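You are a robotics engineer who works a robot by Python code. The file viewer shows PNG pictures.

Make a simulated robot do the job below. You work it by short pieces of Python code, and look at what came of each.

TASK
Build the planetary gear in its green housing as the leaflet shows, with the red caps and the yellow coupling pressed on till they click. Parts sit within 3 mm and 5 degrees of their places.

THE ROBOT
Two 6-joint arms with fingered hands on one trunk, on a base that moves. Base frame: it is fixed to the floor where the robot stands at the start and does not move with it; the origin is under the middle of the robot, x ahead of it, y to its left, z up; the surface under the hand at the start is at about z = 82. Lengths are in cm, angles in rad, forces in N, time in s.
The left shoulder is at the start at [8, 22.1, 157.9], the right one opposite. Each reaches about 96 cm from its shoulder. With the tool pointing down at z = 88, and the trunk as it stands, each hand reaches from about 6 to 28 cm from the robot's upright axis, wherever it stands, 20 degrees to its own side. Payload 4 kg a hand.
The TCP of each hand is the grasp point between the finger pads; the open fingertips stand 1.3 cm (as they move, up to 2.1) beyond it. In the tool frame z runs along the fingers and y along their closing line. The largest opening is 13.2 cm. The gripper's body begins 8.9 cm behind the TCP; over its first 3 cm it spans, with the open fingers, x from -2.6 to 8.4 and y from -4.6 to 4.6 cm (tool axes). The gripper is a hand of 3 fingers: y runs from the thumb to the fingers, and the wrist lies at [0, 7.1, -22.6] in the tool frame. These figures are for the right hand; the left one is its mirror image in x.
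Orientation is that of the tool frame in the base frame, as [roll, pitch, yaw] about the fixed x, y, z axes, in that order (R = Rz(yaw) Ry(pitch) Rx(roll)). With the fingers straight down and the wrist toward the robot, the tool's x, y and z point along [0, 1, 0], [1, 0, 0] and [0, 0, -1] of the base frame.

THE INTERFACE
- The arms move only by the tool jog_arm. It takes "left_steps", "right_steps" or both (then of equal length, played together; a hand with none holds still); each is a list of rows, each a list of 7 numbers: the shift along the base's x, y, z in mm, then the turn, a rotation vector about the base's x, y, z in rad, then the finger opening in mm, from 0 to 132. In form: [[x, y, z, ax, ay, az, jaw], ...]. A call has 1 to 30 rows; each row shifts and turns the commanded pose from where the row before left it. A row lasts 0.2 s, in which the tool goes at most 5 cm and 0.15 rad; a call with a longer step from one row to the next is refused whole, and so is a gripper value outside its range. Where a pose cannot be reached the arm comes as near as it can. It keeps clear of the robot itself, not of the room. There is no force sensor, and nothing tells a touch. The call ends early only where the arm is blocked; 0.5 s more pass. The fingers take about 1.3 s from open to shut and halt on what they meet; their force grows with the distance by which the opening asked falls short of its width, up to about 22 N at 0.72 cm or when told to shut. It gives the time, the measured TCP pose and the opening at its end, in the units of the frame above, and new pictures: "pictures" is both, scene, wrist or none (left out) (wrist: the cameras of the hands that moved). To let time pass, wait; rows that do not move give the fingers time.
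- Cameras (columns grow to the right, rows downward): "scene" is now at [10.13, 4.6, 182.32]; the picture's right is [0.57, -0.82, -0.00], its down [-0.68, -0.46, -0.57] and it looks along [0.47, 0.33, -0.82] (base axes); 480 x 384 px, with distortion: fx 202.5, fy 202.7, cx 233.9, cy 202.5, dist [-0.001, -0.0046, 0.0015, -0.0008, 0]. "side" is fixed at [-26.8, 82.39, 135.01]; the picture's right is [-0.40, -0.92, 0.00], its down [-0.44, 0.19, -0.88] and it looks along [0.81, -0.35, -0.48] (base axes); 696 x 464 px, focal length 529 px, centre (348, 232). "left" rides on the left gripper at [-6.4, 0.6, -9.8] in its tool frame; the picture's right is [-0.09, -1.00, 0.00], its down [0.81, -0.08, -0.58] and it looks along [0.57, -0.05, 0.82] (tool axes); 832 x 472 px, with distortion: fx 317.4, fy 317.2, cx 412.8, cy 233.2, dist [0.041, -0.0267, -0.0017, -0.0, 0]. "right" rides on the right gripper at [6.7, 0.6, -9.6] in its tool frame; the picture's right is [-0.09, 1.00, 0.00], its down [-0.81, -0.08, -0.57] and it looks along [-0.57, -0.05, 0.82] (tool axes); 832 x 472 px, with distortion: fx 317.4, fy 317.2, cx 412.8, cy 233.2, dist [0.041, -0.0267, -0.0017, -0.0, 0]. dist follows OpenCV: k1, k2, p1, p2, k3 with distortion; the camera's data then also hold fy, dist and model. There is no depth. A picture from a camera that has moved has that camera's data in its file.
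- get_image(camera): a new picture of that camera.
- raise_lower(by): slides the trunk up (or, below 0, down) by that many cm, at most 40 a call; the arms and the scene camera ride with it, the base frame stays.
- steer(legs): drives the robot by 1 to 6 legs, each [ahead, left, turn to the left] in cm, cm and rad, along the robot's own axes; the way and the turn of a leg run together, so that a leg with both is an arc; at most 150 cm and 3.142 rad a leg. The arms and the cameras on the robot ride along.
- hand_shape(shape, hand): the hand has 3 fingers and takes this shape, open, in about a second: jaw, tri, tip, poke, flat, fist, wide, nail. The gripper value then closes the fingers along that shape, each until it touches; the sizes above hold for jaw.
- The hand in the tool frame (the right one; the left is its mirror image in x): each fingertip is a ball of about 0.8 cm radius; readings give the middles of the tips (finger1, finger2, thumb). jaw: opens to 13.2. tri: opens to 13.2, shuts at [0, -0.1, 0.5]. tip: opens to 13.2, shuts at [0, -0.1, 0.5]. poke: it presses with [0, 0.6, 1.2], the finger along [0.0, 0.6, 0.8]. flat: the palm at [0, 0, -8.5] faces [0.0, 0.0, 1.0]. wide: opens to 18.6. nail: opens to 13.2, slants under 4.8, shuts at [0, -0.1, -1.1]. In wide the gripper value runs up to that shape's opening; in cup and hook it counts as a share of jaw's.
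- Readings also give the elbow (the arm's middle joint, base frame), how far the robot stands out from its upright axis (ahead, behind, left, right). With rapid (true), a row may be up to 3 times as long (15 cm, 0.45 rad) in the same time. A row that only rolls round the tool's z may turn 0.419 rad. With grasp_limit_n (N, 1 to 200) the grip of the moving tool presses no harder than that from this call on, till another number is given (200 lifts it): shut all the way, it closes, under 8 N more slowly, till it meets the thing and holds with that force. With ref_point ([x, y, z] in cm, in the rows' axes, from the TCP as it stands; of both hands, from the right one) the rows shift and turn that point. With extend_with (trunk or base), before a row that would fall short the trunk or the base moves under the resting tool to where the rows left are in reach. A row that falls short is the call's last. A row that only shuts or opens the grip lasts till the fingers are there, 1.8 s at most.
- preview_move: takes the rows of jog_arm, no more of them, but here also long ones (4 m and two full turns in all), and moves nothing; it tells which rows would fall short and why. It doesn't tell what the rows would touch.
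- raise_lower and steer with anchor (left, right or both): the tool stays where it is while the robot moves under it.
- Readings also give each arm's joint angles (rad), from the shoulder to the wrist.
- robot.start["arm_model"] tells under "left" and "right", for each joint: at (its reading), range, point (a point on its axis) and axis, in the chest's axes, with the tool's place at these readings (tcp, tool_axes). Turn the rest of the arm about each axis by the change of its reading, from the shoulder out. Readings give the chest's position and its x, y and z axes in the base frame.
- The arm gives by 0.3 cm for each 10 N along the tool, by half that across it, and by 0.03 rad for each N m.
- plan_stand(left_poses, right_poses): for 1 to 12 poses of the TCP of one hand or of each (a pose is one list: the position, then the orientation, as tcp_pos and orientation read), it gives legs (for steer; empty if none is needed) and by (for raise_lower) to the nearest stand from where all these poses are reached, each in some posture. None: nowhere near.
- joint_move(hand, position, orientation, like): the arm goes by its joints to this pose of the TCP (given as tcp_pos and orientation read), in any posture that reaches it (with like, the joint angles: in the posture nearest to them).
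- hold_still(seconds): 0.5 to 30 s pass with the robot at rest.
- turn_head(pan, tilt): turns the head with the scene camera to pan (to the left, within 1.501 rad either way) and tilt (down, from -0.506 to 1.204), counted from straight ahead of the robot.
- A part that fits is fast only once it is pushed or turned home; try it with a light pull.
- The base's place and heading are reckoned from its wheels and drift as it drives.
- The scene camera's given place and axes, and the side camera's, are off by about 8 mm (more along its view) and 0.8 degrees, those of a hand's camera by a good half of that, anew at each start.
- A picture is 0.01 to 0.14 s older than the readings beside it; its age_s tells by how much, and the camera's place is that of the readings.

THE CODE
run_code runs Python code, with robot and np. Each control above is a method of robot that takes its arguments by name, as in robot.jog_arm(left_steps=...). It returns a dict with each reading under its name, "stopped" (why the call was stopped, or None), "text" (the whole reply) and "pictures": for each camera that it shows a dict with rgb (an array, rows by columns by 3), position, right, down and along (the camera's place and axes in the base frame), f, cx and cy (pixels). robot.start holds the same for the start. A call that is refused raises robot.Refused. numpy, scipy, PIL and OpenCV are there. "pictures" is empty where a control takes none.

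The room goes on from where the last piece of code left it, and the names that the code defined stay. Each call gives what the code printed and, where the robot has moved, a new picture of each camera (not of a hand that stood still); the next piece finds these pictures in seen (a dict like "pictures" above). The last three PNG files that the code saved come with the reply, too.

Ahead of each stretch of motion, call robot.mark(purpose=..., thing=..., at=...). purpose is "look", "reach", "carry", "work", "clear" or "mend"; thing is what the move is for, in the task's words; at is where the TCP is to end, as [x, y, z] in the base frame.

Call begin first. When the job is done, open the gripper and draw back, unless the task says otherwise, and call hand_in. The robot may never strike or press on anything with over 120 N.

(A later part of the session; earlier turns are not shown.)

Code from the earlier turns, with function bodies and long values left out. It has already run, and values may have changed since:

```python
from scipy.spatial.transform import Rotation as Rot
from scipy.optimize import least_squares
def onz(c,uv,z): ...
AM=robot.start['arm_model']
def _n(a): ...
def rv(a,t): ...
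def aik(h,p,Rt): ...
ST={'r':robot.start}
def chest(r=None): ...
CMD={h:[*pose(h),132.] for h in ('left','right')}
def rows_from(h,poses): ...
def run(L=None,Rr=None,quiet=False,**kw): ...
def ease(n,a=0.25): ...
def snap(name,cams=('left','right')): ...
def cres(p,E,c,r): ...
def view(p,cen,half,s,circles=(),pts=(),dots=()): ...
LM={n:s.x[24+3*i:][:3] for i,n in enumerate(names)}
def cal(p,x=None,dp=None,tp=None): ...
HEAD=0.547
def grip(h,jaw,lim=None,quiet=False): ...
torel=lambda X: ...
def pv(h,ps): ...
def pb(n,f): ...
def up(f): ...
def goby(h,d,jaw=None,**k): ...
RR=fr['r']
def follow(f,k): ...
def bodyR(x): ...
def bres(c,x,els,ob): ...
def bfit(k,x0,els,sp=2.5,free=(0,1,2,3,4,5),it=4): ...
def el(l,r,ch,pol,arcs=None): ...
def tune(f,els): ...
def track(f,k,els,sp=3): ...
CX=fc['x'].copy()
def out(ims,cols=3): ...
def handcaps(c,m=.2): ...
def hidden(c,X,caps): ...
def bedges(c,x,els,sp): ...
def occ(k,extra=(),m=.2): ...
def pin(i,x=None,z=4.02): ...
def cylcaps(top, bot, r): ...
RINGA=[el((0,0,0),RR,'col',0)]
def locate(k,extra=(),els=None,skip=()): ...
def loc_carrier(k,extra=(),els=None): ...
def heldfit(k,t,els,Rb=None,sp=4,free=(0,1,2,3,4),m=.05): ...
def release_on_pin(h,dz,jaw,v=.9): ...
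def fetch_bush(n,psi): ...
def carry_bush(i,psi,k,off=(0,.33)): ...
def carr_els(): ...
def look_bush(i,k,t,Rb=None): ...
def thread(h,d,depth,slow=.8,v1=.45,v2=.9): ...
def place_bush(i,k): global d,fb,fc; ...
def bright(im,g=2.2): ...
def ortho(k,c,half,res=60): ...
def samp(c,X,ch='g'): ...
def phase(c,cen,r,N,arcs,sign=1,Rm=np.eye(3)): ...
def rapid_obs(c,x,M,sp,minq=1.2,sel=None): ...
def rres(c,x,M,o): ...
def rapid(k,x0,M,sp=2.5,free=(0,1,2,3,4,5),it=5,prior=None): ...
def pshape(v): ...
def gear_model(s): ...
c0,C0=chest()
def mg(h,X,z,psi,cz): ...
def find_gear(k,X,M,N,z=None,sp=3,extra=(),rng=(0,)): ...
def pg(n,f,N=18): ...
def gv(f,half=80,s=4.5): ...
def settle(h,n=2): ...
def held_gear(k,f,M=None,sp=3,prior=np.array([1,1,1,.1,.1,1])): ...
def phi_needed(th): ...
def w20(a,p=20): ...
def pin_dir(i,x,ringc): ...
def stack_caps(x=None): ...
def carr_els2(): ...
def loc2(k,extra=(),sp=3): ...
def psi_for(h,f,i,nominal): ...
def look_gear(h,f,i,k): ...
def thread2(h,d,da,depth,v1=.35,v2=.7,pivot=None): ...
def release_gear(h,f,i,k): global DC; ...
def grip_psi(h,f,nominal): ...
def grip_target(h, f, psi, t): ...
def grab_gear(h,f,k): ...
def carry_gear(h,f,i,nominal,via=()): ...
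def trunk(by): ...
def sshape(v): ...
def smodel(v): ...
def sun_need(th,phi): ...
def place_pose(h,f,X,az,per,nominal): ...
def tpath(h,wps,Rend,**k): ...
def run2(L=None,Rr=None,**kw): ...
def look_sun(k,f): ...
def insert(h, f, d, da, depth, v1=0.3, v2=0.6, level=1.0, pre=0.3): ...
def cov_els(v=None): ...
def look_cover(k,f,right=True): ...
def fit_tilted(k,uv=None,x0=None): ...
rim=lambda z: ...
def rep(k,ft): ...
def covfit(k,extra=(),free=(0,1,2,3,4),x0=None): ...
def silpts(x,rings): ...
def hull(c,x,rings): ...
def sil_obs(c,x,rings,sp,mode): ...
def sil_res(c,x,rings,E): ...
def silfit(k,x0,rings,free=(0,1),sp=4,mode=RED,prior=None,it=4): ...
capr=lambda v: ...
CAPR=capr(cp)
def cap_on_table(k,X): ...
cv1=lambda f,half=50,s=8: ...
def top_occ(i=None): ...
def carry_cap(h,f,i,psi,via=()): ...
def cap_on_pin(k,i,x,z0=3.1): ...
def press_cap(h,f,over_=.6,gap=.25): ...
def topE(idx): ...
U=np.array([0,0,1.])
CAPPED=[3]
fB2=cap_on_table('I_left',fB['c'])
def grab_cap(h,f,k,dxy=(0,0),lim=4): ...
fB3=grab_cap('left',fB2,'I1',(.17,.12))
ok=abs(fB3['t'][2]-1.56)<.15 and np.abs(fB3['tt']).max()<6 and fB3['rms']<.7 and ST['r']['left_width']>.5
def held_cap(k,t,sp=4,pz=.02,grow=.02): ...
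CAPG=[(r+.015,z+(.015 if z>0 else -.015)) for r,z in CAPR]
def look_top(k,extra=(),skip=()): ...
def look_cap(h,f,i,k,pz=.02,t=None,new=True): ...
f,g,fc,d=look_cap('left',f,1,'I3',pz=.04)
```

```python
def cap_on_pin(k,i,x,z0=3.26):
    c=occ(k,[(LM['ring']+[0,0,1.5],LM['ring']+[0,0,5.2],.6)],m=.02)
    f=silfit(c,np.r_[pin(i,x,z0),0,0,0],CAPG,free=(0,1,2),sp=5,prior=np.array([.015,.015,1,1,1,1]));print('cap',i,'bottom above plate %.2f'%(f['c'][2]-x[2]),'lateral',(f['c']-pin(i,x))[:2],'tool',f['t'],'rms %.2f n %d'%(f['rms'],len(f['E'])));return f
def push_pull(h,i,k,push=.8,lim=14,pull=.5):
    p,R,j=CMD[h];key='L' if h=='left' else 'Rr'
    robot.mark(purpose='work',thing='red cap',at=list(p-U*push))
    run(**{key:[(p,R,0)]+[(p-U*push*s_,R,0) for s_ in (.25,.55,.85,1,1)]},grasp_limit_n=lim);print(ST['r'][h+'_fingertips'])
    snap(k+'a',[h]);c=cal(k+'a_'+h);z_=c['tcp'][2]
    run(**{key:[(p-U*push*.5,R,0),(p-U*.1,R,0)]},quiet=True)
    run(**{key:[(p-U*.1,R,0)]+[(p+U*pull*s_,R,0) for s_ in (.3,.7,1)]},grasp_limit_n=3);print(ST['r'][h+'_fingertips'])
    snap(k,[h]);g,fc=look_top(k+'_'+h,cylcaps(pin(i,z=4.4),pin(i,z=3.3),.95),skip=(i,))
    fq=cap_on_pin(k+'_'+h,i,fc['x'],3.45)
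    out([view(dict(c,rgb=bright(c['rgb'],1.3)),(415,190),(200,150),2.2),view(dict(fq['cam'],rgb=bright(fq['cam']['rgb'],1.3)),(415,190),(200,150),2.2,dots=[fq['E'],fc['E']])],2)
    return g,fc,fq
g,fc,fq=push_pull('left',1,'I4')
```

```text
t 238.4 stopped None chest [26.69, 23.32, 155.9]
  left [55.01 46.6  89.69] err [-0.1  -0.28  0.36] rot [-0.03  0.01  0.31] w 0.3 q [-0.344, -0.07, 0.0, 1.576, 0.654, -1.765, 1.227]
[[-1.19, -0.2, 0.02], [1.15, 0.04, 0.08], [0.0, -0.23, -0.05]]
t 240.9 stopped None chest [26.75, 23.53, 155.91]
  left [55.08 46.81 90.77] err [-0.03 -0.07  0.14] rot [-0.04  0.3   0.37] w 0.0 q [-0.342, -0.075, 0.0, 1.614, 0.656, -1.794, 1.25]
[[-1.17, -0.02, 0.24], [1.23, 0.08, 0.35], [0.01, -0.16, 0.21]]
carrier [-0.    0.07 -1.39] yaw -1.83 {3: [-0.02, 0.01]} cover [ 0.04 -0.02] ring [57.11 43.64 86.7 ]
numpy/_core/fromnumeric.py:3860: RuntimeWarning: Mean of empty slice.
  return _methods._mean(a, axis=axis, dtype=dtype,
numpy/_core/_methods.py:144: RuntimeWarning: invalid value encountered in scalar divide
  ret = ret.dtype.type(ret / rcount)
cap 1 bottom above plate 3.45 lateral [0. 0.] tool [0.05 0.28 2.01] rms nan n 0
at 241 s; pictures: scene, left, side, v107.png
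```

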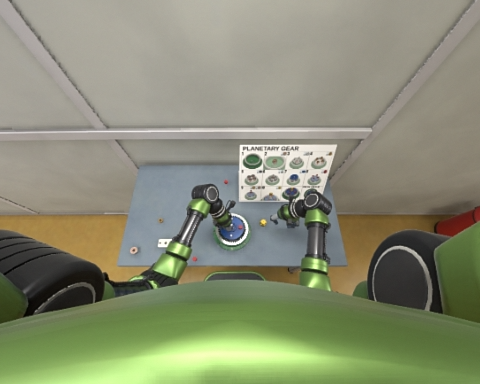

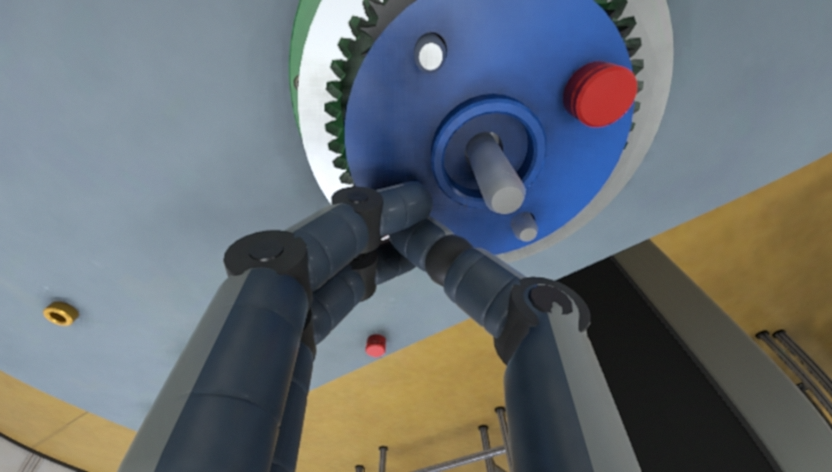

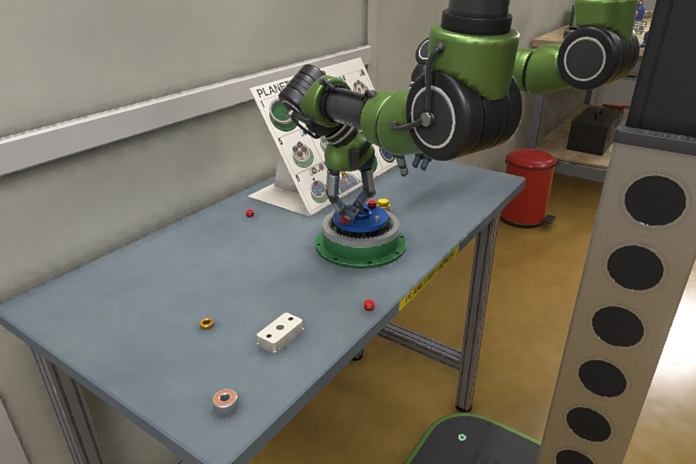

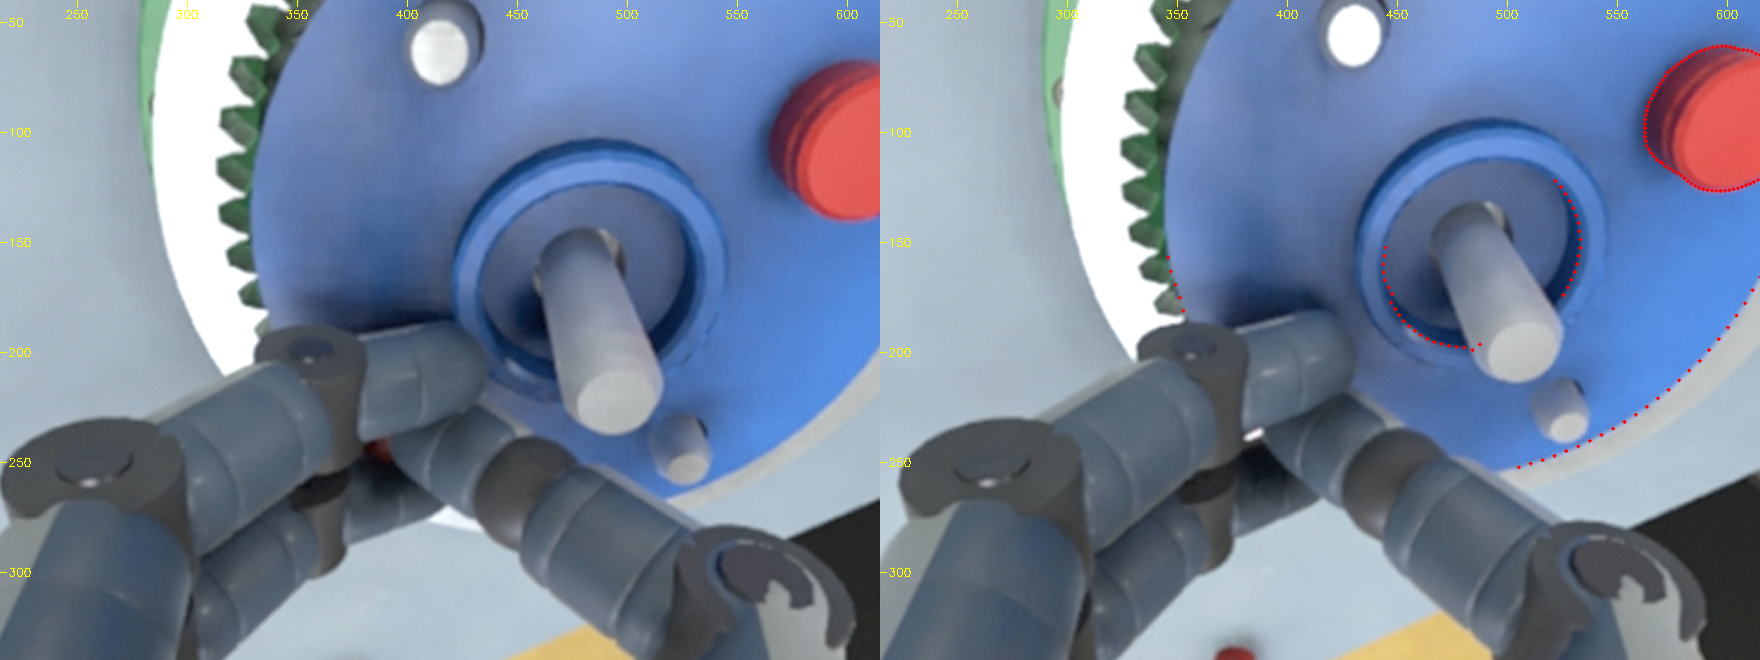

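```python
h='left';p,R,j=CMD[h];P1=p-U*.5
run(L=[(p+U*.55,R,0),(p+U*.6,R,19),(p+U*.6,R,19)]);print(ST['r']['left_fingertips'])
snap('I5',['left']);k='I5_left';CX[5]=HEAD+np.radians(-2)
g,fc=look_top(k,cylcaps(pin(1,z=4.4),pin(1,z=3.3),.95),skip=(1,));CX[5]=fc['x'][5]
g,fc=look_top(k,cylcaps(pin(1,z=4.4),pin(1,z=3.3),.95),skip=(1,));CX[5]=fc['x'][5]
fq=cap_on_pin(k,1,fc['x'],3.3)
out([view(dict(fq['cam'],rgb=bright(fq['cam']['rgb'],1.3)),(460,150),(220,150),4,dots=[fq['E'],fc['E']])])
```

```text
t 242.2 stopped None chest [26.76, 23.53, 155.91]
  left [55.03 46.84 91.36] err [-0.08 -0.04  0.13] rot [-0.04  0.3   0.37] w 2.02 q [-0.34, -0.077, 0.0, 1.632, 0.658, -1.808, 1.257]
[[-1.17, 1.75, 0.54], [1.14, 1.63, 0.52], [-0.05, -1.89, 0.31]]
carrier [ 0.03  0.09 -1.39] yaw -2.66 {0: [0.0, 0.0], 2: [0.0, 0.0], 3: [-0.0, 0.0]} cover [-0.   -0.05] ring [57.13 43.6  86.74]
carrier [ 0.03  0.09 -1.39] yaw -2.66 {0: [0.0, 0.0], 2: [0.0, 0.0], 3: [-0.0, 0.0]} cover [-0.   -0.05] ring [57.13 43.6  86.74]
cap 1 bottom above plate 3.28 lateral [-0.2  -0.05] tool [0.11 0.23 2.69] rms 1.04 n 17
at 242 s; pictures: scene, left, side, v108.png
```

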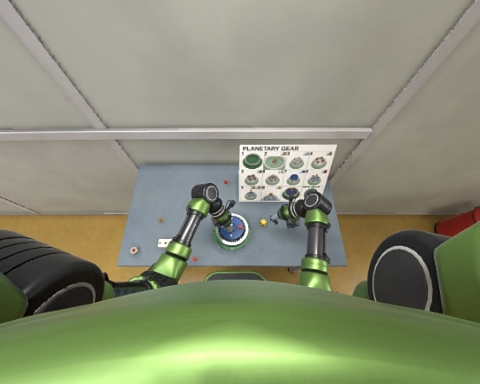

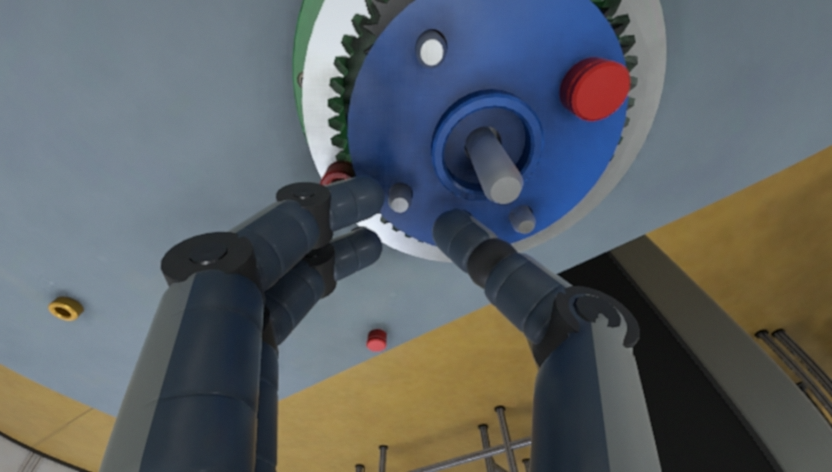

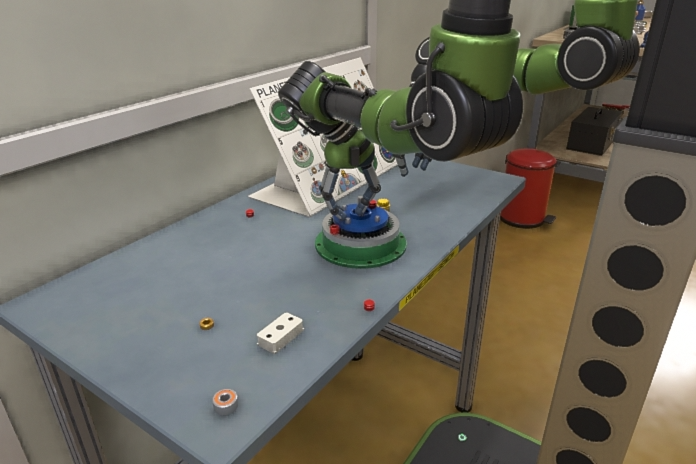

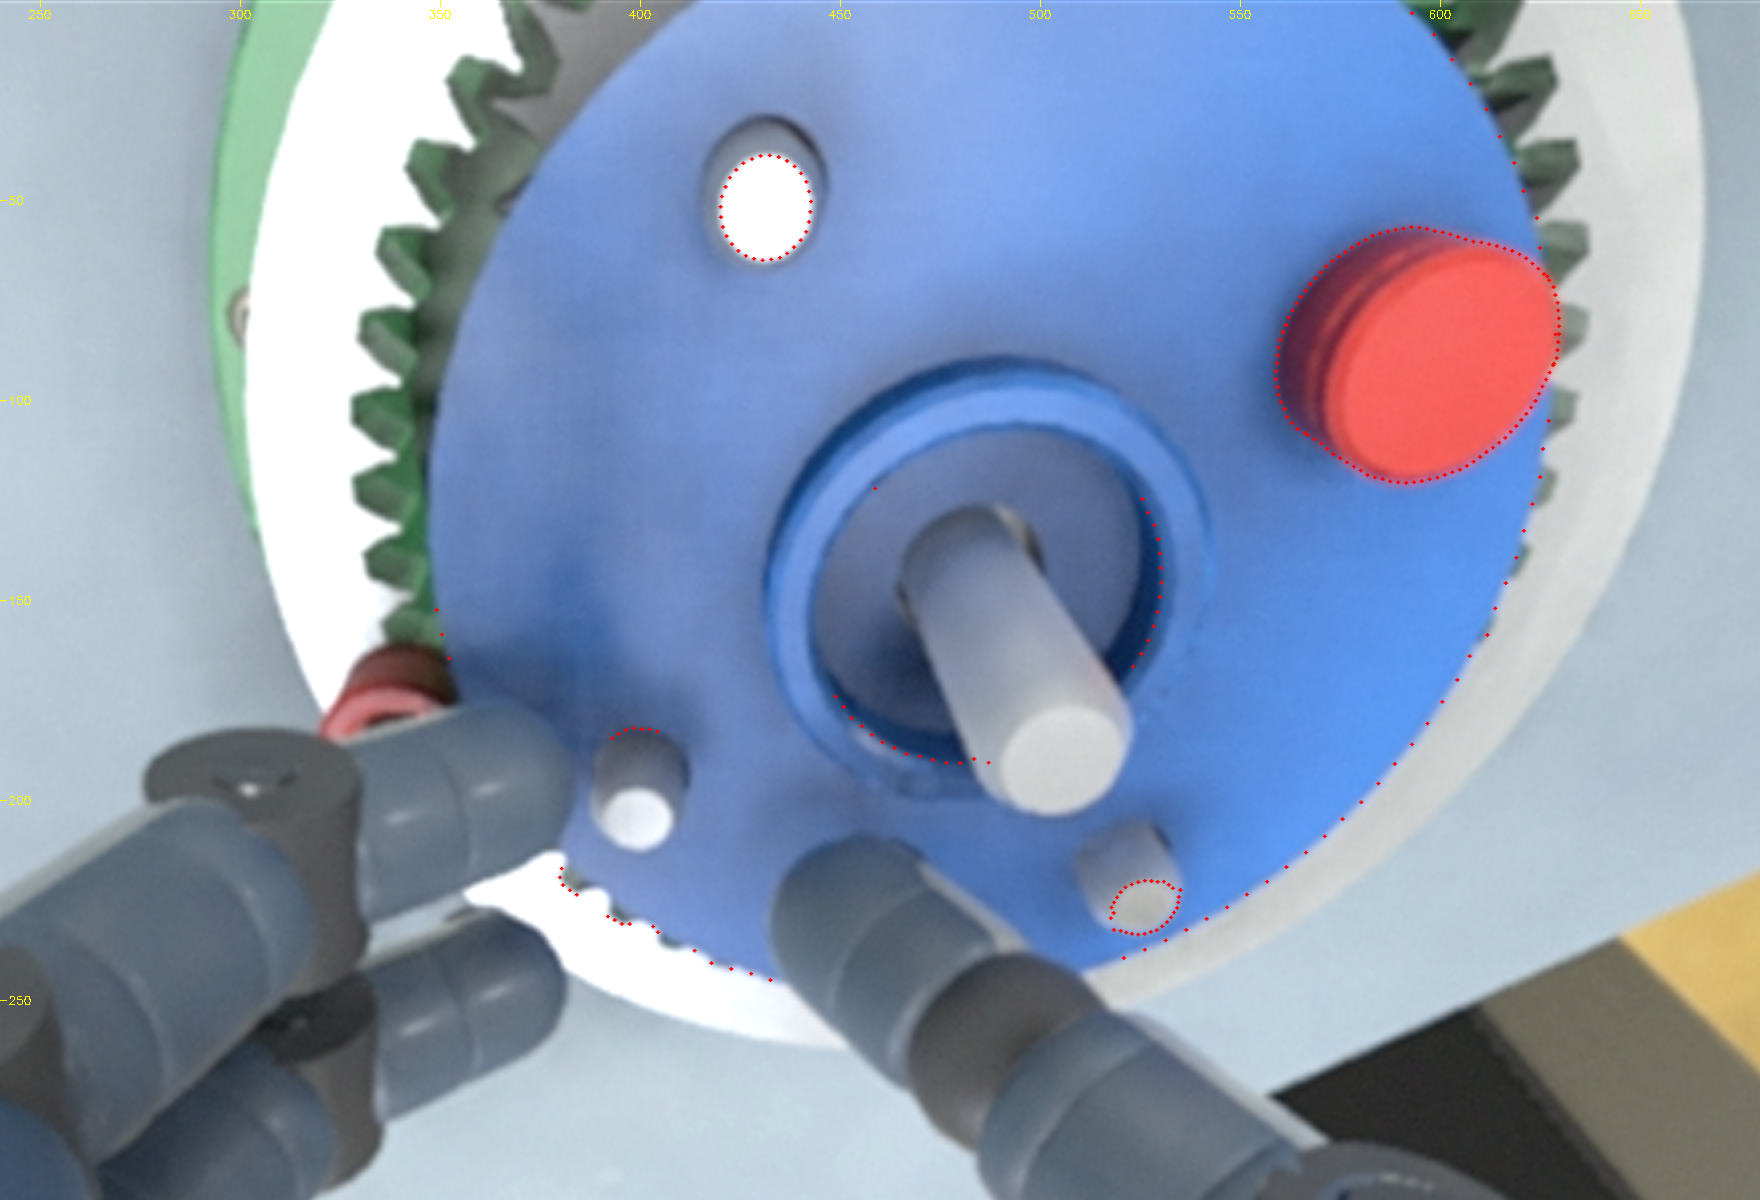

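```python
snap('J',['left','side','scene','right'])
c=occ('J_left',m=0.0);g,fc=look_top('J_left')
X0=onz(c,(338,180),g['c'][2]+1.19);print(X0,X0-g['c'])
fu=silfit(c,np.r_[X0[:2],g['c'][2],0,0,0],CAPR,free=(0,1),sp=4);pb('cap',fu);dd=fu['c']-g['c'];print('r',np.hypot(*dd[:2]),'az',np.degrees(np.arctan2(dd[1],dd[0])-HEAD))
cs=cal('J_side')
out([view(dict(c,rgb=bright(c['rgb'],1.3)),(345,185),(45,45),10,dots=[fu['E']],circles=[(fu['c']+[0,0,1.19],.85),(fu['c']+[0,0,1.19],.5)]),view(cs,fu['c']+[0,0,.6],(25,25),18,circles=[(fu['c']+[0,0,1.19],.85),(g['c'],RR)])],2)
for j in robot.start['arm_model']['left']['joints'] if 'joints' in robot.start['arm_model']['left'] else robot.start['arm_model']['left'].items(): print(j)
```

```text
carrier [ 0.04  0.1  -1.39] yaw -2.71 {0: [-0.01, 0.01], 1: [0.01, 0.01], 2: [-0.0, -0.0], 3: [-0.0, 0.0]} cover [-0.01 -0.05] ring [57.13 43.6  86.74]
[55.93 49.92 87.93] [-1.2   6.32  1.19]
cap c [55.876, 49.66, 86.743] tool [-0.265, 2.846, 4.571] tilt [0.0, 0.0] rms 0.43 n 12
r 6.189875140421523 az 70.36907014392588
('at', [0.0, 0.63757, 0.0, 1.03428, 0.0, -1.86733, 0.0])
('range', [[-1.8675, 1.8675], [-1.15192, 2.16421], [0.0, 0.0], [0.03491, 2.56563], [-2.86234, 2.86234], [-2.00713, 2.00713], [-3.00197, 3.00197]])
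('point', [[7.38, 21.93, 10.42], [7.42, 21.94, 0.06], [14.15, 21.95, -8.95], [32.9, 21.96, -27.72], [44.18, 21.97, -30.35], [67.31, 21.96, -27.92], [65.97, 21.97, -34.79]])
('axis', [[-0.0037, -0.0009, 1.0], [0.0, -1.0, -0.0009], [0.0, 0.0, 0.0], [0.0, -1.0, -0.0009], [-0.9945, 0.0001, -0.1045], [0.0, -1.0, -0.001], [0.1907, -0.0009, 0.9817]])
('slides', [False, False, False, False, False, False, False])
('tcp', [72.06, 21.99, -51.08])
('tool_axes', [[0.0, 1.0, 0.001], [0.8745, -0.0005, 0.4849], [0.4849, 0.0009, -0.8745]])
at 242 s; pictures: v109.png
```

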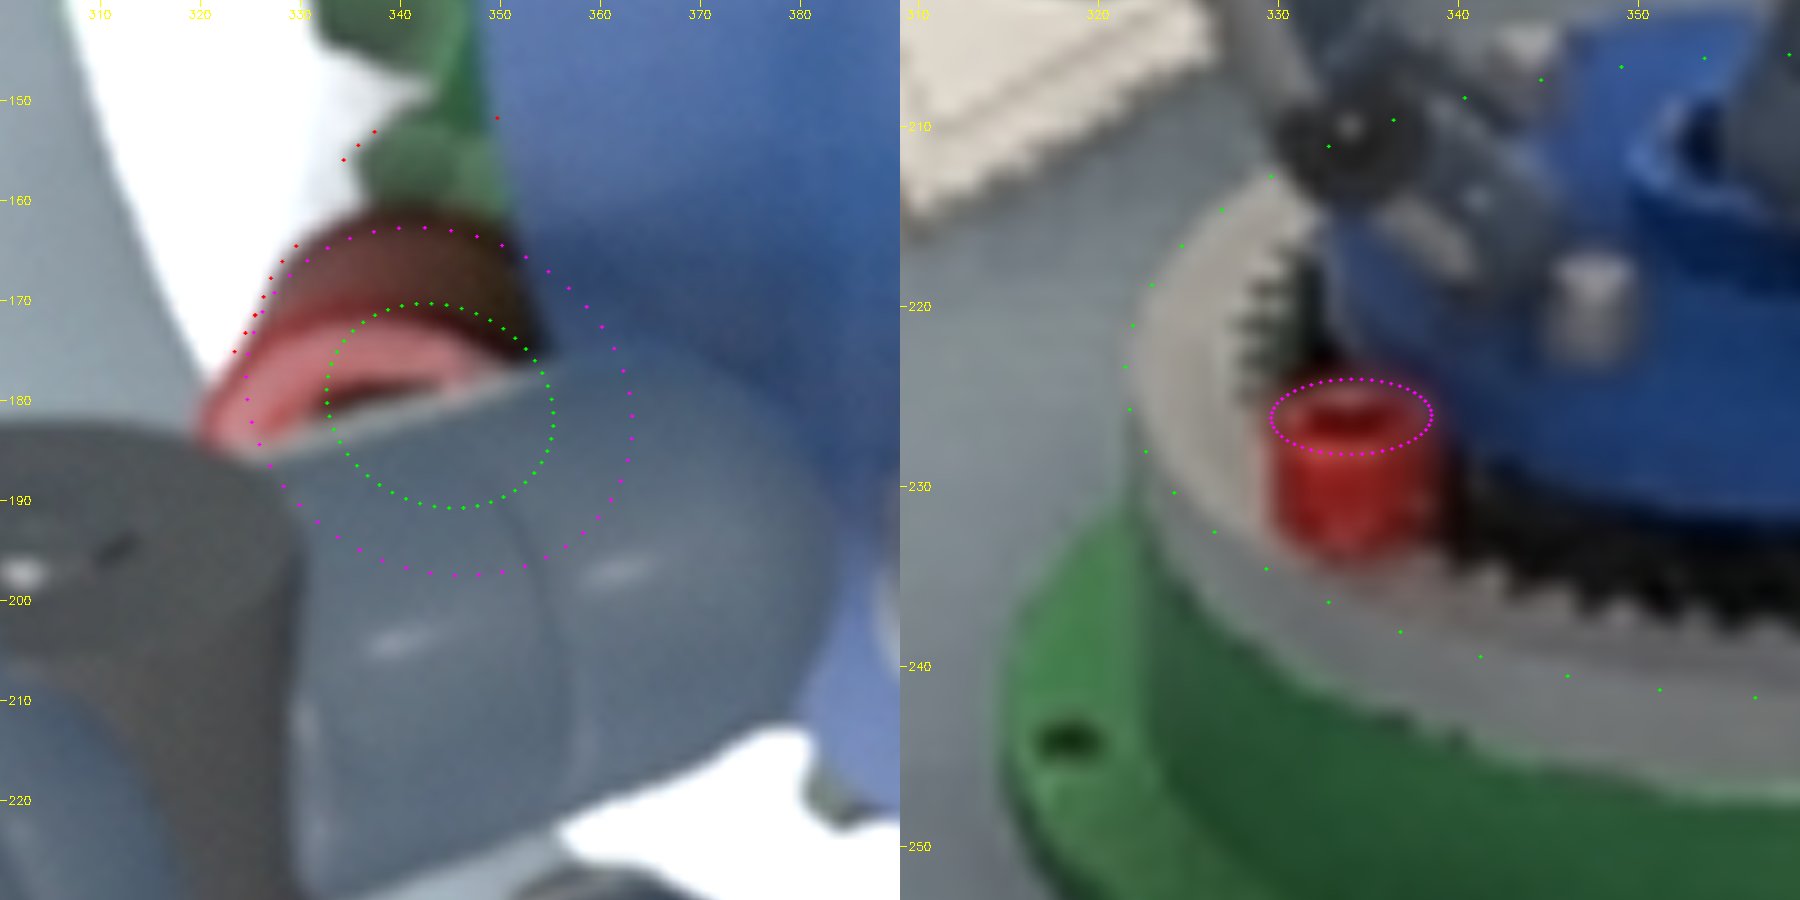

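```python
obs=np.array([(321,183.5),(324.5,177.5),(330,173),(338,171),(346,172),(351,175)])
s=least_squares(lambda y:cres(c,obs,np.r_[y,g['c'][2]+1.15],.87),fu['c'][:2]);CU=np.r_[s.x,g['c'][2]]-g['c'];print(CU,np.hypot(*CU[:2]),np.degrees(np.arctan2(CU[1],CU[0])-HEAD),s.fun)
ET=_n(np.array([1.2,3.14,0]));NT=np.array([-ET[1],ET[0],0]);PT=np.array([.6,0,.42])
def Rpinch(az,tau):   # az: heading (deg from HEAD) toward which the tool leans its tip / where the idle finger is when upright
    u=np.array([np.cos(HEAD+np.radians(az)),np.sin(HEAD+np.radians(az)),0]);t=np.radians(tau)
    a=u*np.sin(t)-U*np.cos(t);n=u*np.cos(t)+U*np.sin(t);e=np.cross(n,a)
    return np.c_[e,n,a]@np.c_[ET,NT,[0,0,1]].T
def mq(h,p,R,cz=155.9):
    r=aik(h,C0.T@(p-np.r_[c0[:2],cz]),C0.T@R)
    return [(q.round(2).tolist(),round(m,2)) for q,m in r]
Xp=LM['ring']+CU+[0,0,.87];az0=np.degrees(np.arctan2(CU[1],CU[0])-HEAD)-180
for da in (0,10):
  for tau in (0,20,40,60,70,80,90):
    R=Rpinch(az0+da,tau);p=Xp-R@PT;w=p+R@np.array([0,7.1,-22.6])
    print(da,tau,'wrist',torel(w).round(1),[mq('left',p,R,cz)[:1] for cz in (155.9,148)])
```

```text
[-1.66  6.3   0.  ] 6.513544044428674 73.42173285217315 [-0.49  0.35  0.23 -0.01 -0.39  0.05]
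0 0 wrist [ 43.8   2.4 110.7] [[([-0.49, 0.1, 0.0, 1.34, -0.12, -2.13, -0.19], np.float64(-0.12))], [([-0.49, 0.07, 0.0, 1.6, -0.15, -2.36, -0.23], np.float64(-0.35))]]
0 20 wrist [ 46.1  10.1 110.4] [[([-0.3, 0.07, 0.0, 1.35, 0.06, -2.08, -0.47], np.float64(-0.07))], [([-0.3, 0.05, 0.0, 1.62, 0.07, -2.31, -0.45], np.float64(-0.31))]]
0 40 wrist [ 48.2  17.3 107.3] [[([-0.11, 0.12, 0.0, 1.2, 0.23, -2.04, -0.75], np.float64(-0.03))], [([-0.11, 0.07, 0.0, 1.5, 0.27, -2.28, -0.68], np.float64(-0.27))]]
0 60 wrist [ 49.9  23.  101.9] [[([0.03, 0.26, 0.0, 0.84, 0.37, -1.98, -1.06], np.float64(0.02))], [([0.03, 0.14, 0.0, 1.25, 0.44, -2.26, -0.92], np.float64(-0.25))]]
0 70 wrist [50.5 25.1 98.5] [[([0.08, 0.44, 0.0, 0.41, 0.41, -1.86, -1.26], np.float64(0.15))], [([0.08, 0.2, 0.0, 1.07, 0.51, -2.24, -1.06], np.float64(-0.23))]]
0 80 wrist [51.  26.6 94.7] [[], [([0.11, 0.29, 0.0, 0.82, 0.55, -2.2, -1.22], np.float64(-0.19))]]
0 90 wrist [51.2 27.4 90.8] [[], []]
10 0 wrist [ 44.5   3.4 110.7] [[([-0.46, 0.1, 0.0, 1.33, -0.01, -2.13, -0.02], np.float64(-0.13))], [([-0.46, 0.07, 0.0, 1.6, -0.02, -2.37, -0.03], np.float64(-0.36))]]
10 20 wrist [ 45.5  11.4 110.4] [[([-0.27, 0.05, 0.0, 1.39, 0.16, -2.07, -0.3], np.float64(-0.06))], [([-0.27, 0.02, 0.0, 1.65, 0.18, -2.3, -0.25], np.float64(-0.29))]]
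10 40 wrist [ 46.3  18.8 107.3] [[([-0.08, 0.06, 0.0, 1.28, 0.33, -2.02, -0.6], np.float64(-0.01))], [([-0.08, 0.01, 0.0, 1.57, 0.38, -2.24, -0.5], np.float64(-0.24))]]
10 60 wrist [ 47.   24.7 101.9] [[([0.08, 0.16, 0.0, 0.98, 0.48, -1.97, -0.93], np.float64(0.04))], [([0.08, 0.06, 0.0, 1.35, 0.56, -2.21, -0.77], np.float64(-0.2))]]
10 70 wrist [47.3 26.9 98.5] [[([0.13, 0.27, 0.0, 0.7, 0.53, -1.92, -1.12], np.float64(0.09))], [([0.13, 0.11, 0.0, 1.19, 0.63, -2.2, -0.91], np.float64(-0.19))]]
10 80 wrist [47.4 28.4 94.7] [[], [([0.17, 0.18, 0.0, 0.98, 0.68, -2.18, -1.07], np.float64(-0.17))]]
10 90 wrist [47.5 29.3 90.8] [[], [([0.19, 0.29, 0.0, 0.68, 0.71, -2.13, -1.27], np.float64(-0.13))]]
at 242 s; pictures: none, as the robot has not moved
```

```python
def pinchframe(sx):   # sx=+1: finger at tool +x pinches
    e=_n(np.array([1.2*sx,3.14,0]));n=np.array([-sx*e[1],abs(e[0]),0]);return e,n,np.array([.6*sx,0,.42])
def Rp(sx,az,tau):
    e_,n_,_=pinchframe(sx);u=np.array([np.cos(HEAD+np.radians(az)),np.sin(HEAD+np.radians(az)),0]);t=np.radians(tau)
    a=u*np.sin(t)-U*np.cos(t);n=u*np.cos(t)+U*np.sin(t);e=np.cross(n,a)*sx
    return np.c_[e,n,a]@np.c_[e_,n_,[0,0,1]].T
def mm(h,p,R,cz):
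    r=aik(h,C0.T@(p-np.r_[c0[:2],cz]),C0.T@R)
    if not r: return '  -- '
    q,m=r[0];return '  B  ' if (0.2<q[0]<1.05 and q[1]<-.385) else '%5.2f'%m
for sx in (1,-1):
  for da in (-7,0,7):
    for tau in (60,66,72,78,85):
        R=Rp(sx,az0+da,tau);p=Xp-R@pinchframe(sx)[2];cam=p+R@np.array([-8.4,.6,-9.8])
        print(sx,da,tau,'cam z %.1f'%cam[2],[mm('left',p,R,cz) for cz in (158.5,157,155.9,154.5,153,151,148,144)])
```

```text
1 -7 60 cam z 100.3 [' 0.22', ' 0.10', ' 0.04', '-0.03', '-0.09', '-0.17', '-0.27', '-0.39']
1 -7 66 cam z 99.7 ['  -- ', '  -- ', ' 0.13', ' 0.02', '-0.06', '-0.14', '-0.25', '-0.38']
1 -7 72 cam z 99.0 ['  -- ', '  -- ', '  -- ', '  -- ', ' 0.02', '-0.11', '-0.23', '-0.37']
1 -7 78 cam z 98.2 ['  -- ', '  -- ', '  -- ', '  -- ', '  -- ', '-0.00', '-0.20', '-0.35']
1 -7 85 cam z 97.2 ['  -- ', '  -- ', '  -- ', '  -- ', '  -- ', '  -- ', '-0.09', '-0.32']
1 0 60 cam z 100.3 [' 0.16', ' 0.08', ' 0.02', '-0.03', '-0.09', '-0.16', '-0.25', '-0.36']
1 0 66 cam z 99.7 ['  -- ', ' 0.15', ' 0.07', '-0.00', '-0.06', '-0.14', '-0.24', '-0.35']
1 0 72 cam z 99.0 ['  -- ', '  -- ', '  -- ', ' 0.07', '-0.02', '-0.12', '-0.22', '-0.34']
1 0 78 cam z 98.2 ['  -- ', '  -- ', '  -- ', '  -- ', '  -- ', '-0.07', '-0.20', '-0.33']
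1 0 85 cam z 97.2 ['  -- ', '  -- ', '  -- ', '  -- ', '  -- ', '  -- ', '-0.15', '-0.32']
1 7 60 cam z 100.3 [' 0.14', ' 0.07', ' 0.03', '-0.02', '-0.07', '-0.13', '-0.22', '-0.32']
1 7 66 cam z 99.7 [' 0.21', ' 0.11', ' 0.06', ' 0.00', '-0.06', '-0.12', '-0.21', '-0.32']
1 7 72 cam z 99.0 ['  -- ', ' 0.24', ' 0.12', ' 0.04', '-0.03', '-0.11', '-0.20', '-0.31']
1 7 78 cam z 98.2 ['  -- ', '  -- ', '  -- ', ' 0.15', ' 0.02', '-0.08', '-0.19', '-0.30']
1 7 85 cam z 97.2 ['  -- ', '  -- ', '  -- ', '  -- ', '  -- ', '-0.00', '-0.16', '-0.29']
-1 -7 60 cam z 86.7 [' 0.24', ' 0.19', ' 0.15', ' 0.11', ' 0.06', ' 0.00', '-0.08', '-0.10']
-1 -7 66 cam z 85.4 [' 0.30', ' 0.24', ' 0.20', ' 0.15', ' 0.10', ' 0.04', '-0.05', '-0.13']
-1 -7 72 cam z 84.1 [' 0.38', ' 0.31', ' 0.26', ' 0.20', ' 0.14', ' 0.08', '-0.02', '-0.13']
-1 -7 78 cam z 82.9 [' 0.31', ' 0.40', ' 0.33', ' 0.26', ' 0.19', ' 0.12', ' 0.01', '-0.11']
-1 -7 85 cam z 81.5 ['  -- ', '  -- ', '  -- ', ' 0.37', ' 0.27', ' 0.17', ' 0.05', '-0.08']
-1 0 60 cam z 86.7 [' 0.18', ' 0.13', ' 0.09', ' 0.05', '-0.00', '-0.06', '-0.14', '-0.04']
-1 0 66 cam z 85.4 [' 0.25', ' 0.19', ' 0.15', ' 0.10', ' 0.05', '-0.01', '-0.10', '-0.07']
-1 0 72 cam z 84.1 [' 0.33', ' 0.26', ' 0.21', ' 0.15', ' 0.10', ' 0.03', '-0.06', '-0.11']
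-1 0 78 cam z 82.9 [' 0.43', ' 0.34', ' 0.28', ' 0.21', ' 0.15', ' 0.08', '-0.02', '-0.13']
-1 0 85 cam z 81.5 ['  -- ', ' 0.29', ' 0.40', ' 0.30', ' 0.22', ' 0.13', ' 0.02', '-0.11']
-1 7 60 cam z 86.7 [' 0.13', ' 0.07', ' 0.03', '-0.02', '-0.06', '-0.12', '-0.07', ' 0.03']
-1 7 66 cam z 85.4 [' 0.21', ' 0.15', ' 0.10', ' 0.05', ' 0.00', '-0.06', '-0.13', '-0.02']
-1 7 72 cam z 84.1 [' 0.29', ' 0.22', ' 0.17', ' 0.12', ' 0.06', '-0.01', '-0.10', '-0.06']
-1 7 78 cam z 82.9 [' 0.38', ' 0.29', ' 0.24', ' 0.18', ' 0.12', ' 0.05', '-0.05', '-0.10']
-1 7 85 cam z 81.5 ['  -- ', ' 0.42', ' 0.34', ' 0.26', ' 0.19', ' 0.11', '-0.00', '-0.14']
at 242 s; pictures: none, as the robot has not moved
```

```python
from scipy.spatial.transform import Slerp
def spath(h,wps,v=2.5,w=.11,rc=1.5,a=.25,nmin=1):
    # wps: (xyz,R,jaw); rounded in position, slerp in orientation
    p0,R0,j0=CMD[h];W=[np.r_[p0,0,j0]]+[np.r_[p,i+1,j] for i,(p,R,j) in enumerate(wps)];Rs=Rot.from_matrix([R0]+[x[1] for x in wps]);S=Slerp(np.arange(len(W)),Rs)
    D=[W[0]]
    for i in range(1,len(W)-1):
        l0=np.linalg.norm(W[i][:3]-W[i-1][:3])+1e-9;l1=np.linalg.norm(W[i+1][:3]-W[i][:3])+1e-9
        A=W[i]+(W[i-1]-W[i])*min(.5,rc/l0);B=W[i]+(W[i+1]-W[i])*min(.5,rc/l1)
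        for t in np.linspace(0,1,12): D.append((1-t)**2*A+2*t*(1-t)*W[i]+t*t*B)
    D.append(W[-1]);D=np.array(D);d=np.diff(D,axis=0);Q=S(np.clip(D[:,3],0,len(W)-1));ang=(Q[1:]*Q[:-1].inv()).magnitude()
    cost=np.r_[0,np.cumsum(np.maximum(np.linalg.norm(d[:,:3],axis=1)/v,ang/w)+1e-6)];n=max(nmin,int(np.ceil(cost[-1])))
    while np.diff(np.r_[0,ease(n,a)]).max()*cost[-1]>1.15: n+=1
    o=[]
    for s in ease(n,a):
        x=np.array([np.interp(s*cost[-1],cost,D[:,k]) for k in range(5)]);o.append((x[:3],S(np.clip(x[3],0,len(W)-1)).as_matrix(),float(x[4])))
    return o
def margins(h,ps):
    c,C=chest();o=[]
    for p,R,j in ps:
        r=aik(h,C.T@(p-c),C.T@R);o.append(round(float(r[0][1]),2) if r else None)
    return o
AZP=az0+3;TAU=68;RP=Rp(1,AZP,TAU);ua=np.array([np.cos(HEAD+np.radians(AZP)),np.sin(HEAD+np.radians(AZP)),0])
Pg=Xp-RP@PT;Ppre=Pg-ua*2.2+U*.6
p,R,j=CMD['left'];Rm_=Slerp([0,1],Rot.from_matrix([R,RP]))(.35).as_matrix()
ps=spath('left',[(Pg-ua*2.5+U*4.0,Rm_,24),(Ppre,RP,26)],v=1.2)
print(len(ps),margins('left',ps));print(pv('left',ps))
for p_,R_,j_ in ps:
    tips=p_+np.array([[-1.2,2.1,.5],[1.2,2.1,.5],[0,-2.15,.4]])@R_.T;dd=tips-LM['ring'];print(np.c_[np.hypot(dd[:,0],dd[:,1]),dd[:,2]].round(1).tolist())
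print(mq('left',Ppre,RP),mq('left',Pg,RP),mq('left',Pg+U*1.5-ua,RP))
```

```text
18 [0.19, 0.17, 0.14, 0.09, 0.04, -0.01, -0.04, -0.07, -0.09, -0.1, -0.11, -0.1, -0.09, -0.07, -0.04, 0.0, 0.03, 0.06]
left hand would fall short: row 7, 8, 9, 10, 11, 12, 13, 14, 16 (row 7: joint 5 at its end (1 is at the shoulder); short by 0.6 cm and 0.122 rad; another posture of the arm reaches the last pose; with extend_with the robot looks for a place from which the rows are in reach)
[[5.5, 4.0], [6.6, 3.9], [2.9, 4.1]]
[[5.9, 4.1], [7.0, 4.0], [3.3, 4.2]]
[[6.5, 4.3], [7.7, 4.0], [4.0, 4.4]]
[[7.3, 4.6], [8.6, 4.1], [4.9, 4.7]]
[[8.2, 4.9], [9.5, 4.2], [6.0, 4.9]]
[[8.9, 5.1], [10.3, 4.3], [7.0, 5.0]]
[[9.2, 5.1], [10.7, 4.0], [7.6, 4.9]]
[[9.2, 5.0], [10.7, 3.8], [7.9, 4.7]]
[[9.1, 5.0], [10.6, 3.5], [8.1, 4.4]]
[[8.9, 4.8], [10.5, 3.2], [8.3, 4.1]]
[[8.8, 4.7], [10.3, 2.9], [8.5, 3.7]]
[[8.6, 4.5], [10.0, 2.7], [8.6, 3.2]]
[[8.4, 4.3], [9.8, 2.4], [8.7, 2.8]]
[[8.2, 4.1], [9.5, 2.1], [8.8, 2.4]]
[[8.1, 4.0], [9.3, 1.9], [8.9, 2.0]]
[[8.0, 3.8], [9.1, 1.8], [8.9, 1.6]]
[[7.9, 3.7], [9.0, 1.7], [9.0, 1.4]]
[[7.9, 3.7], [8.9, 1.6], [9.0, 1.3]]
[([0.13, 0.35, 0.0, 0.63, 0.4, -1.95, -1.2], np.float64(0.05)), ([0.13, 0.35, 0.0, 0.63, -2.74, 1.95, 1.94], np.float64(0.05))] [([0.08, 0.33, 0.0, 0.63, 0.44, -1.92, -1.17], np.float64(0.08)), ([0.08, 0.33, 0.0, 0.63, -2.7, 1.92, 1.97], np.float64(0.08))] [([0.11, 0.29, 0.0, 0.74, 0.44, -2.0, -1.15], np.float64(0.0)), ([0.11, 0.29, 0.0, 0.74, -2.71, 2.0, 1.99], np.float64(0.0))]
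at 242 s; pictures: scene, side
```

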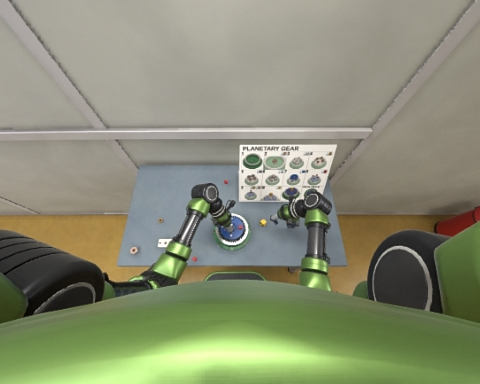

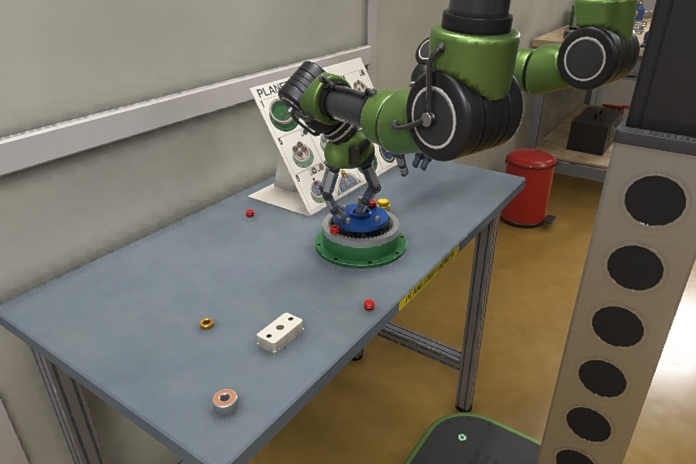

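```python
def afk(h,q):
    m=AM[h];pt=np.array(m['point']);ax=np.array(m['axis']);at=np.array(m['at']);T=np.array(m['tool_axes']).T;U_,_,V_=np.linalg.svd(T);R=U_@V_;p=np.array(m['tcp'],float)
    for i in (6,5,4,3,1,0):
        Ri=rv(ax[i],q[i]-at[i]);p=pt[i]+Ri@(p-pt[i]);R=Ri@R
    c,C=chest();return c+C@p,C@R
def qik(h,p,R): c,C=chest();return aik(h,C.T@(p-c),C.T@R)[0][0]
def jpath(h,p1,R1,j1,n,bump=None,start=None):
    p0,R0,j0=start or CMD[h];q0=qik(h,p0,R0);q1=qik(h,p1,R1);a0,A0=afk(h,q0);a1,A1=afk(h,q1);o=[]
    for s in ease(n,.25):
        q=q0+(q1-q0)*s+(0 if bump is None else np.array(bump)*np.sin(np.pi*s));p,R=afk(h,q)
        dv=(1-s)*Rot.from_matrix(R0@A0.T).as_rotvec()+s*Rot.from_matrix(R1@A1.T).as_rotvec()
        o.append((p+(1-s)*(p0-a0)+s*(p1-a1),Rot.from_rotvec(dv).as_matrix()@R,j0+(j1-j0)*s))
    return o
def chk(h,ps):
    print(len(ps),margins(h,ps));rows=np.array(rows_from(h,ps));print('max step',np.linalg.norm(rows[:,:3],axis=1).max().round(1),np.linalg.norm(rows[:,3:6],axis=1).max().round(3));print(pv(h,ps))
    for p_,R_,j_ in ps:
        y=.85+j_/20;tips=p_+np.array([[-1.2,y,.5],[1.2,y,.5],[0,-y,.4]])@R_.T;dd=tips-LM['ring'];print(torel(p_).round(1),np.c_[np.hypot(dd[:,0],dd[:,1]),dd[:,2]].round(1).tolist())
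ps=jpath('left',Ppre,RP,26,22);chk('left',ps)
```

```text
22 [0.2, 0.19, 0.19, 0.18, 0.17, 0.17, 0.16, 0.15, 0.14, 0.14, 0.13, 0.12, 0.11, 0.1, 0.1, 0.09, 0.08, 0.07, 0.07, 0.06, 0.06, 0.06]
max step 12.5 0.106
every row is in reach
[37.   4.9 91. ] [[5.1, 3.7], [6.2, 3.6], [2.8, 3.8]]
[37.5  5.1 90.6] [[5.4, 3.3], [6.4, 3.2], [2.9, 3.3]]
[38.2  5.2 90. ] [[5.9, 2.7], [6.7, 2.6], [3.0, 2.8]]
[39.1  5.4 89.3] [[6.5, 2.0], [7.2, 1.8], [3.4, 2.0]]
[40.   5.6 88.4] [[7.2, 1.3], [7.9, 0.9], [4.0, 1.2]]
[40.8  5.8 87.7] [[7.9, 0.6], [8.5, 0.1], [4.6, 0.5]]
[41.5  5.9 87. ] [[8.4, -0.0], [9.1, -0.6], [5.2, -0.2]]
[42.   6.1 86.4] [[8.8, -0.5], [9.6, -1.2], [5.7, -0.8]]
[42.4  6.2 86. ] [[9.1, -0.9], [9.9, -1.7], [6.1, -1.2]]
[42.6  6.4 85.6] [[9.3, -1.2], [10.2, -2.2], [6.4, -1.6]]
[42.8  6.5 85.3] [[9.3, -1.3], [10.3, -2.4], [6.6, -1.9]]
[42.7  6.6 85.2] [[9.3, -1.3], [10.4, -2.6], [6.8, -2.0]]
[42.6  6.8 85.2] [[9.1, -1.2], [10.3, -2.6], [6.9, -2.0]]
[42.3  7.  85.4] [[8.8, -0.9], [10.2, -2.4], [7.0, -1.9]]
[42.   7.3 85.6] [[8.6, -0.5], [9.9, -2.2], [7.2, -1.7]]
[41.5  7.6 86. ] [[8.2, 0.1], [9.7, -1.7], [7.3, -1.4]]
[41.   8.  86.6] [[8.0, 0.8], [9.4, -1.1], [7.6, -0.9]]
[40.4  8.4 87.2] [[7.8, 1.6], [9.2, -0.4], [7.9, -0.3]]
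[39.8  8.8 87.8] [[7.7, 2.3], [9.0, 0.3], [8.3, 0.2]]
[39.4  9.1 88.3] [[7.8, 3.0], [8.9, 0.9], [8.6, 0.7]]
[39.1  9.4 88.7] [[7.8, 3.4], [8.9, 1.4], [8.8, 1.1]]
[38.9  9.6 89. ] [[7.9, 3.7], [8.9, 1.6], [9.0, 1.3]]
at 242 s; pictures: scene, side
```

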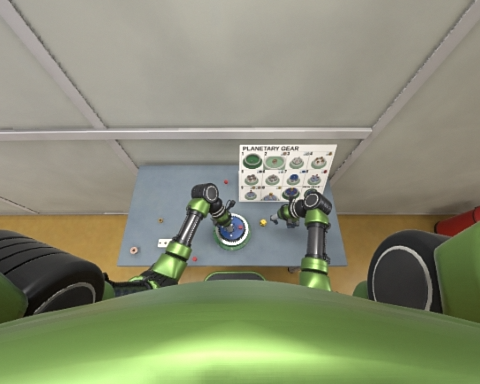

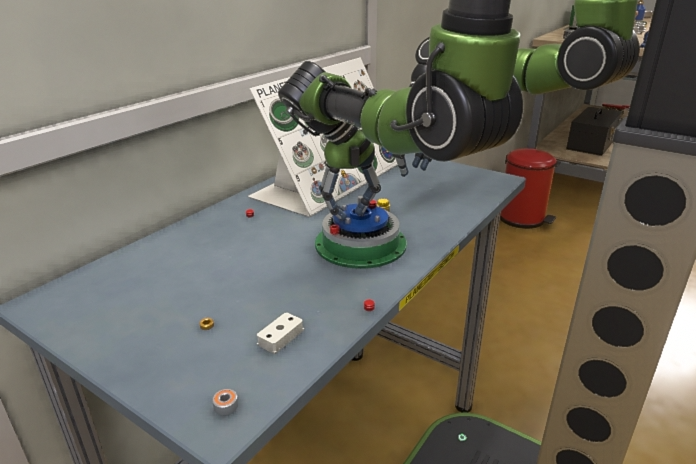

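```python
from scipy.optimize import minimize
def clear_(X):  # distance of points from the assembly
    dd=X-LM['ring'];r=np.hypot(dd[...,0],dd[...,1]);z=dd[...,2]
    cyl=lambda r,R,top:np.where((r<R)&(z<top),-np.minimum(R-r,top-z),np.hypot(np.maximum(r-R,0),np.maximum(z-top,0)))
    rc_=np.hypot(*(dd[...,:2]-CU[:2]).T)
    return np.min([cyl(r,7.6,0),cyl(r,5.4,1.6),cyl(r,4.5,2.65),cyl(r,.6,5.5),cyl(rc_,.9,1.2) if CAPLOOSE else r*0+9,z+4.9],0)
CAPLOOSE=True
def tipsof(ps): return np.array([p_+np.array([[-1.2,.85+j_/20,.7],[1.2,.85+j_/20,.7],[0,-.85-j_/20,.6]])@R_.T for p_,R_,j_ in ps])
def bowed(h,p1,R1,j1,n,start=None,cl=2.2):
    def f_(b):
        ps=jpath(h,p1,R1,j1,n,np.r_[b[0],b[1],0,b[2],b[3],b[4],0],start);T=tipsof(ps);cl_=clear_(T.reshape(-1,3)).reshape(-1,3).min(1)-.8
        need=np.minimum(cl,np.minimum(cl_[0]+np.arange(n)*.15,cl_[-1]+np.arange(n)[::-1]*.25))
        P=np.array([x[0] for x in ps]);return np.linalg.norm(np.diff(P,axis=0),axis=1).sum()+20*(np.maximum(need-cl_,0)**2).sum()+5*(b**2).sum()+500*max(0,-b[4])
    b=minimize(f_,np.array([.03,.03,0,0,.05]),method='Nelder-Mead',options=dict(maxfev=500,xatol=1e-3,fatol=1e-2,initial_simplex=np.r_[[[.03,.03,0,0,.05]],np.array([.03,.03,0,0,.05])+np.eye(5)*.06])).x;print('bump',b.round(3))
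    return jpath(h,p1,R1,j1,n,np.r_[b[0],b[1],0,b[2],b[3],b[4],0],start)
ps=bowed('left',Ppre,RP,26,20);chk('left',ps);print((clear_(tipsof(ps).reshape(-1,3)).reshape(-1,3).min(1)-.8).round(1))
```

```text
bump [ 0.41 -0.29  0.42  0.2   0.  ]
20 [0.2, 0.19, 0.19, 0.18, 0.17, 0.16, 0.15, 0.14, 0.14, 0.13, 0.12, 0.11, 0.1, 0.09, 0.08, 0.08, 0.07, 0.06, 0.06, 0.06]
max step 18.8 0.16
every row is in reach
[37.   5.4 91.2] [[5.5, 3.9], [6.6, 3.8], [3.3, 4.0]]
[37.4  6.4 91.1] [[6.6, 3.9], [7.6, 3.7], [4.1, 3.9]]
[38.   7.8 91.1] [[8.1, 3.9], [9.1, 3.6], [5.4, 3.9]]
[38.6  9.4 91.1] [[9.8, 4.0], [10.8, 3.5], [7.1, 4.0]]
[39.2 11.2 91.2] [[11.7, 4.2], [12.7, 3.5], [8.9, 4.1]]
[39.7 12.8 91.3] [[13.3, 4.5], [14.3, 3.6], [10.5, 4.2]]
[40.2 14.  91.4] [[14.6, 4.7], [15.6, 3.6], [11.9, 4.2]]
[40.5 15.  91.3] [[15.6, 4.8], [16.6, 3.5], [12.9, 4.1]]
[40.9 15.7 91.1] [[16.3, 4.7], [17.4, 3.3], [13.7, 3.8]]
[41.2 16.1 90.7] [[16.6, 4.5], [17.8, 2.9], [14.2, 3.4]]
[41.5 16.1 90.1] [[16.6, 4.1], [17.9, 2.4], [14.4, 2.8]]
[41.7 15.8 89.5] [[16.3, 3.5], [17.6, 1.8], [14.2, 2.0]]
[41.8 15.2 88.8] [[15.5, 3.0], [16.9, 1.2], [13.8, 1.3]]
[41.8 14.4 88.2] [[14.5, 2.5], [15.9, 0.6], [13.1, 0.6]]
[41.5 13.3 87.7] [[13.2, 2.1], [14.6, 0.2], [12.2, 0.2]]
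[40.9 12.1 87.6] [[11.6, 2.1], [13.0, 0.2], [11.2, 0.0]]
[40.3 11.1 87.9] [[10.2, 2.5], [11.5, 0.5], [10.3, 0.2]]
[39.7 10.3 88.3] [[9.0, 3.0], [10.2, 0.9], [9.6, 0.6]]
[39.2  9.8 88.7] [[8.3, 3.4], [9.4, 1.3], [9.2, 1.0]]
[38.9  9.6 89. ] [[7.9, 3.7], [8.9, 1.6], [9.0, 1.3]]
[0.3 0.3 0.6 1.8 2.4 3.4 4.5 5.3 5.9 6.2 6.2 5.8 5.1 4.6 3.7 2.6 1.7 1.1 0.9 0.9]
at 242 s; pictures: scene, side
```

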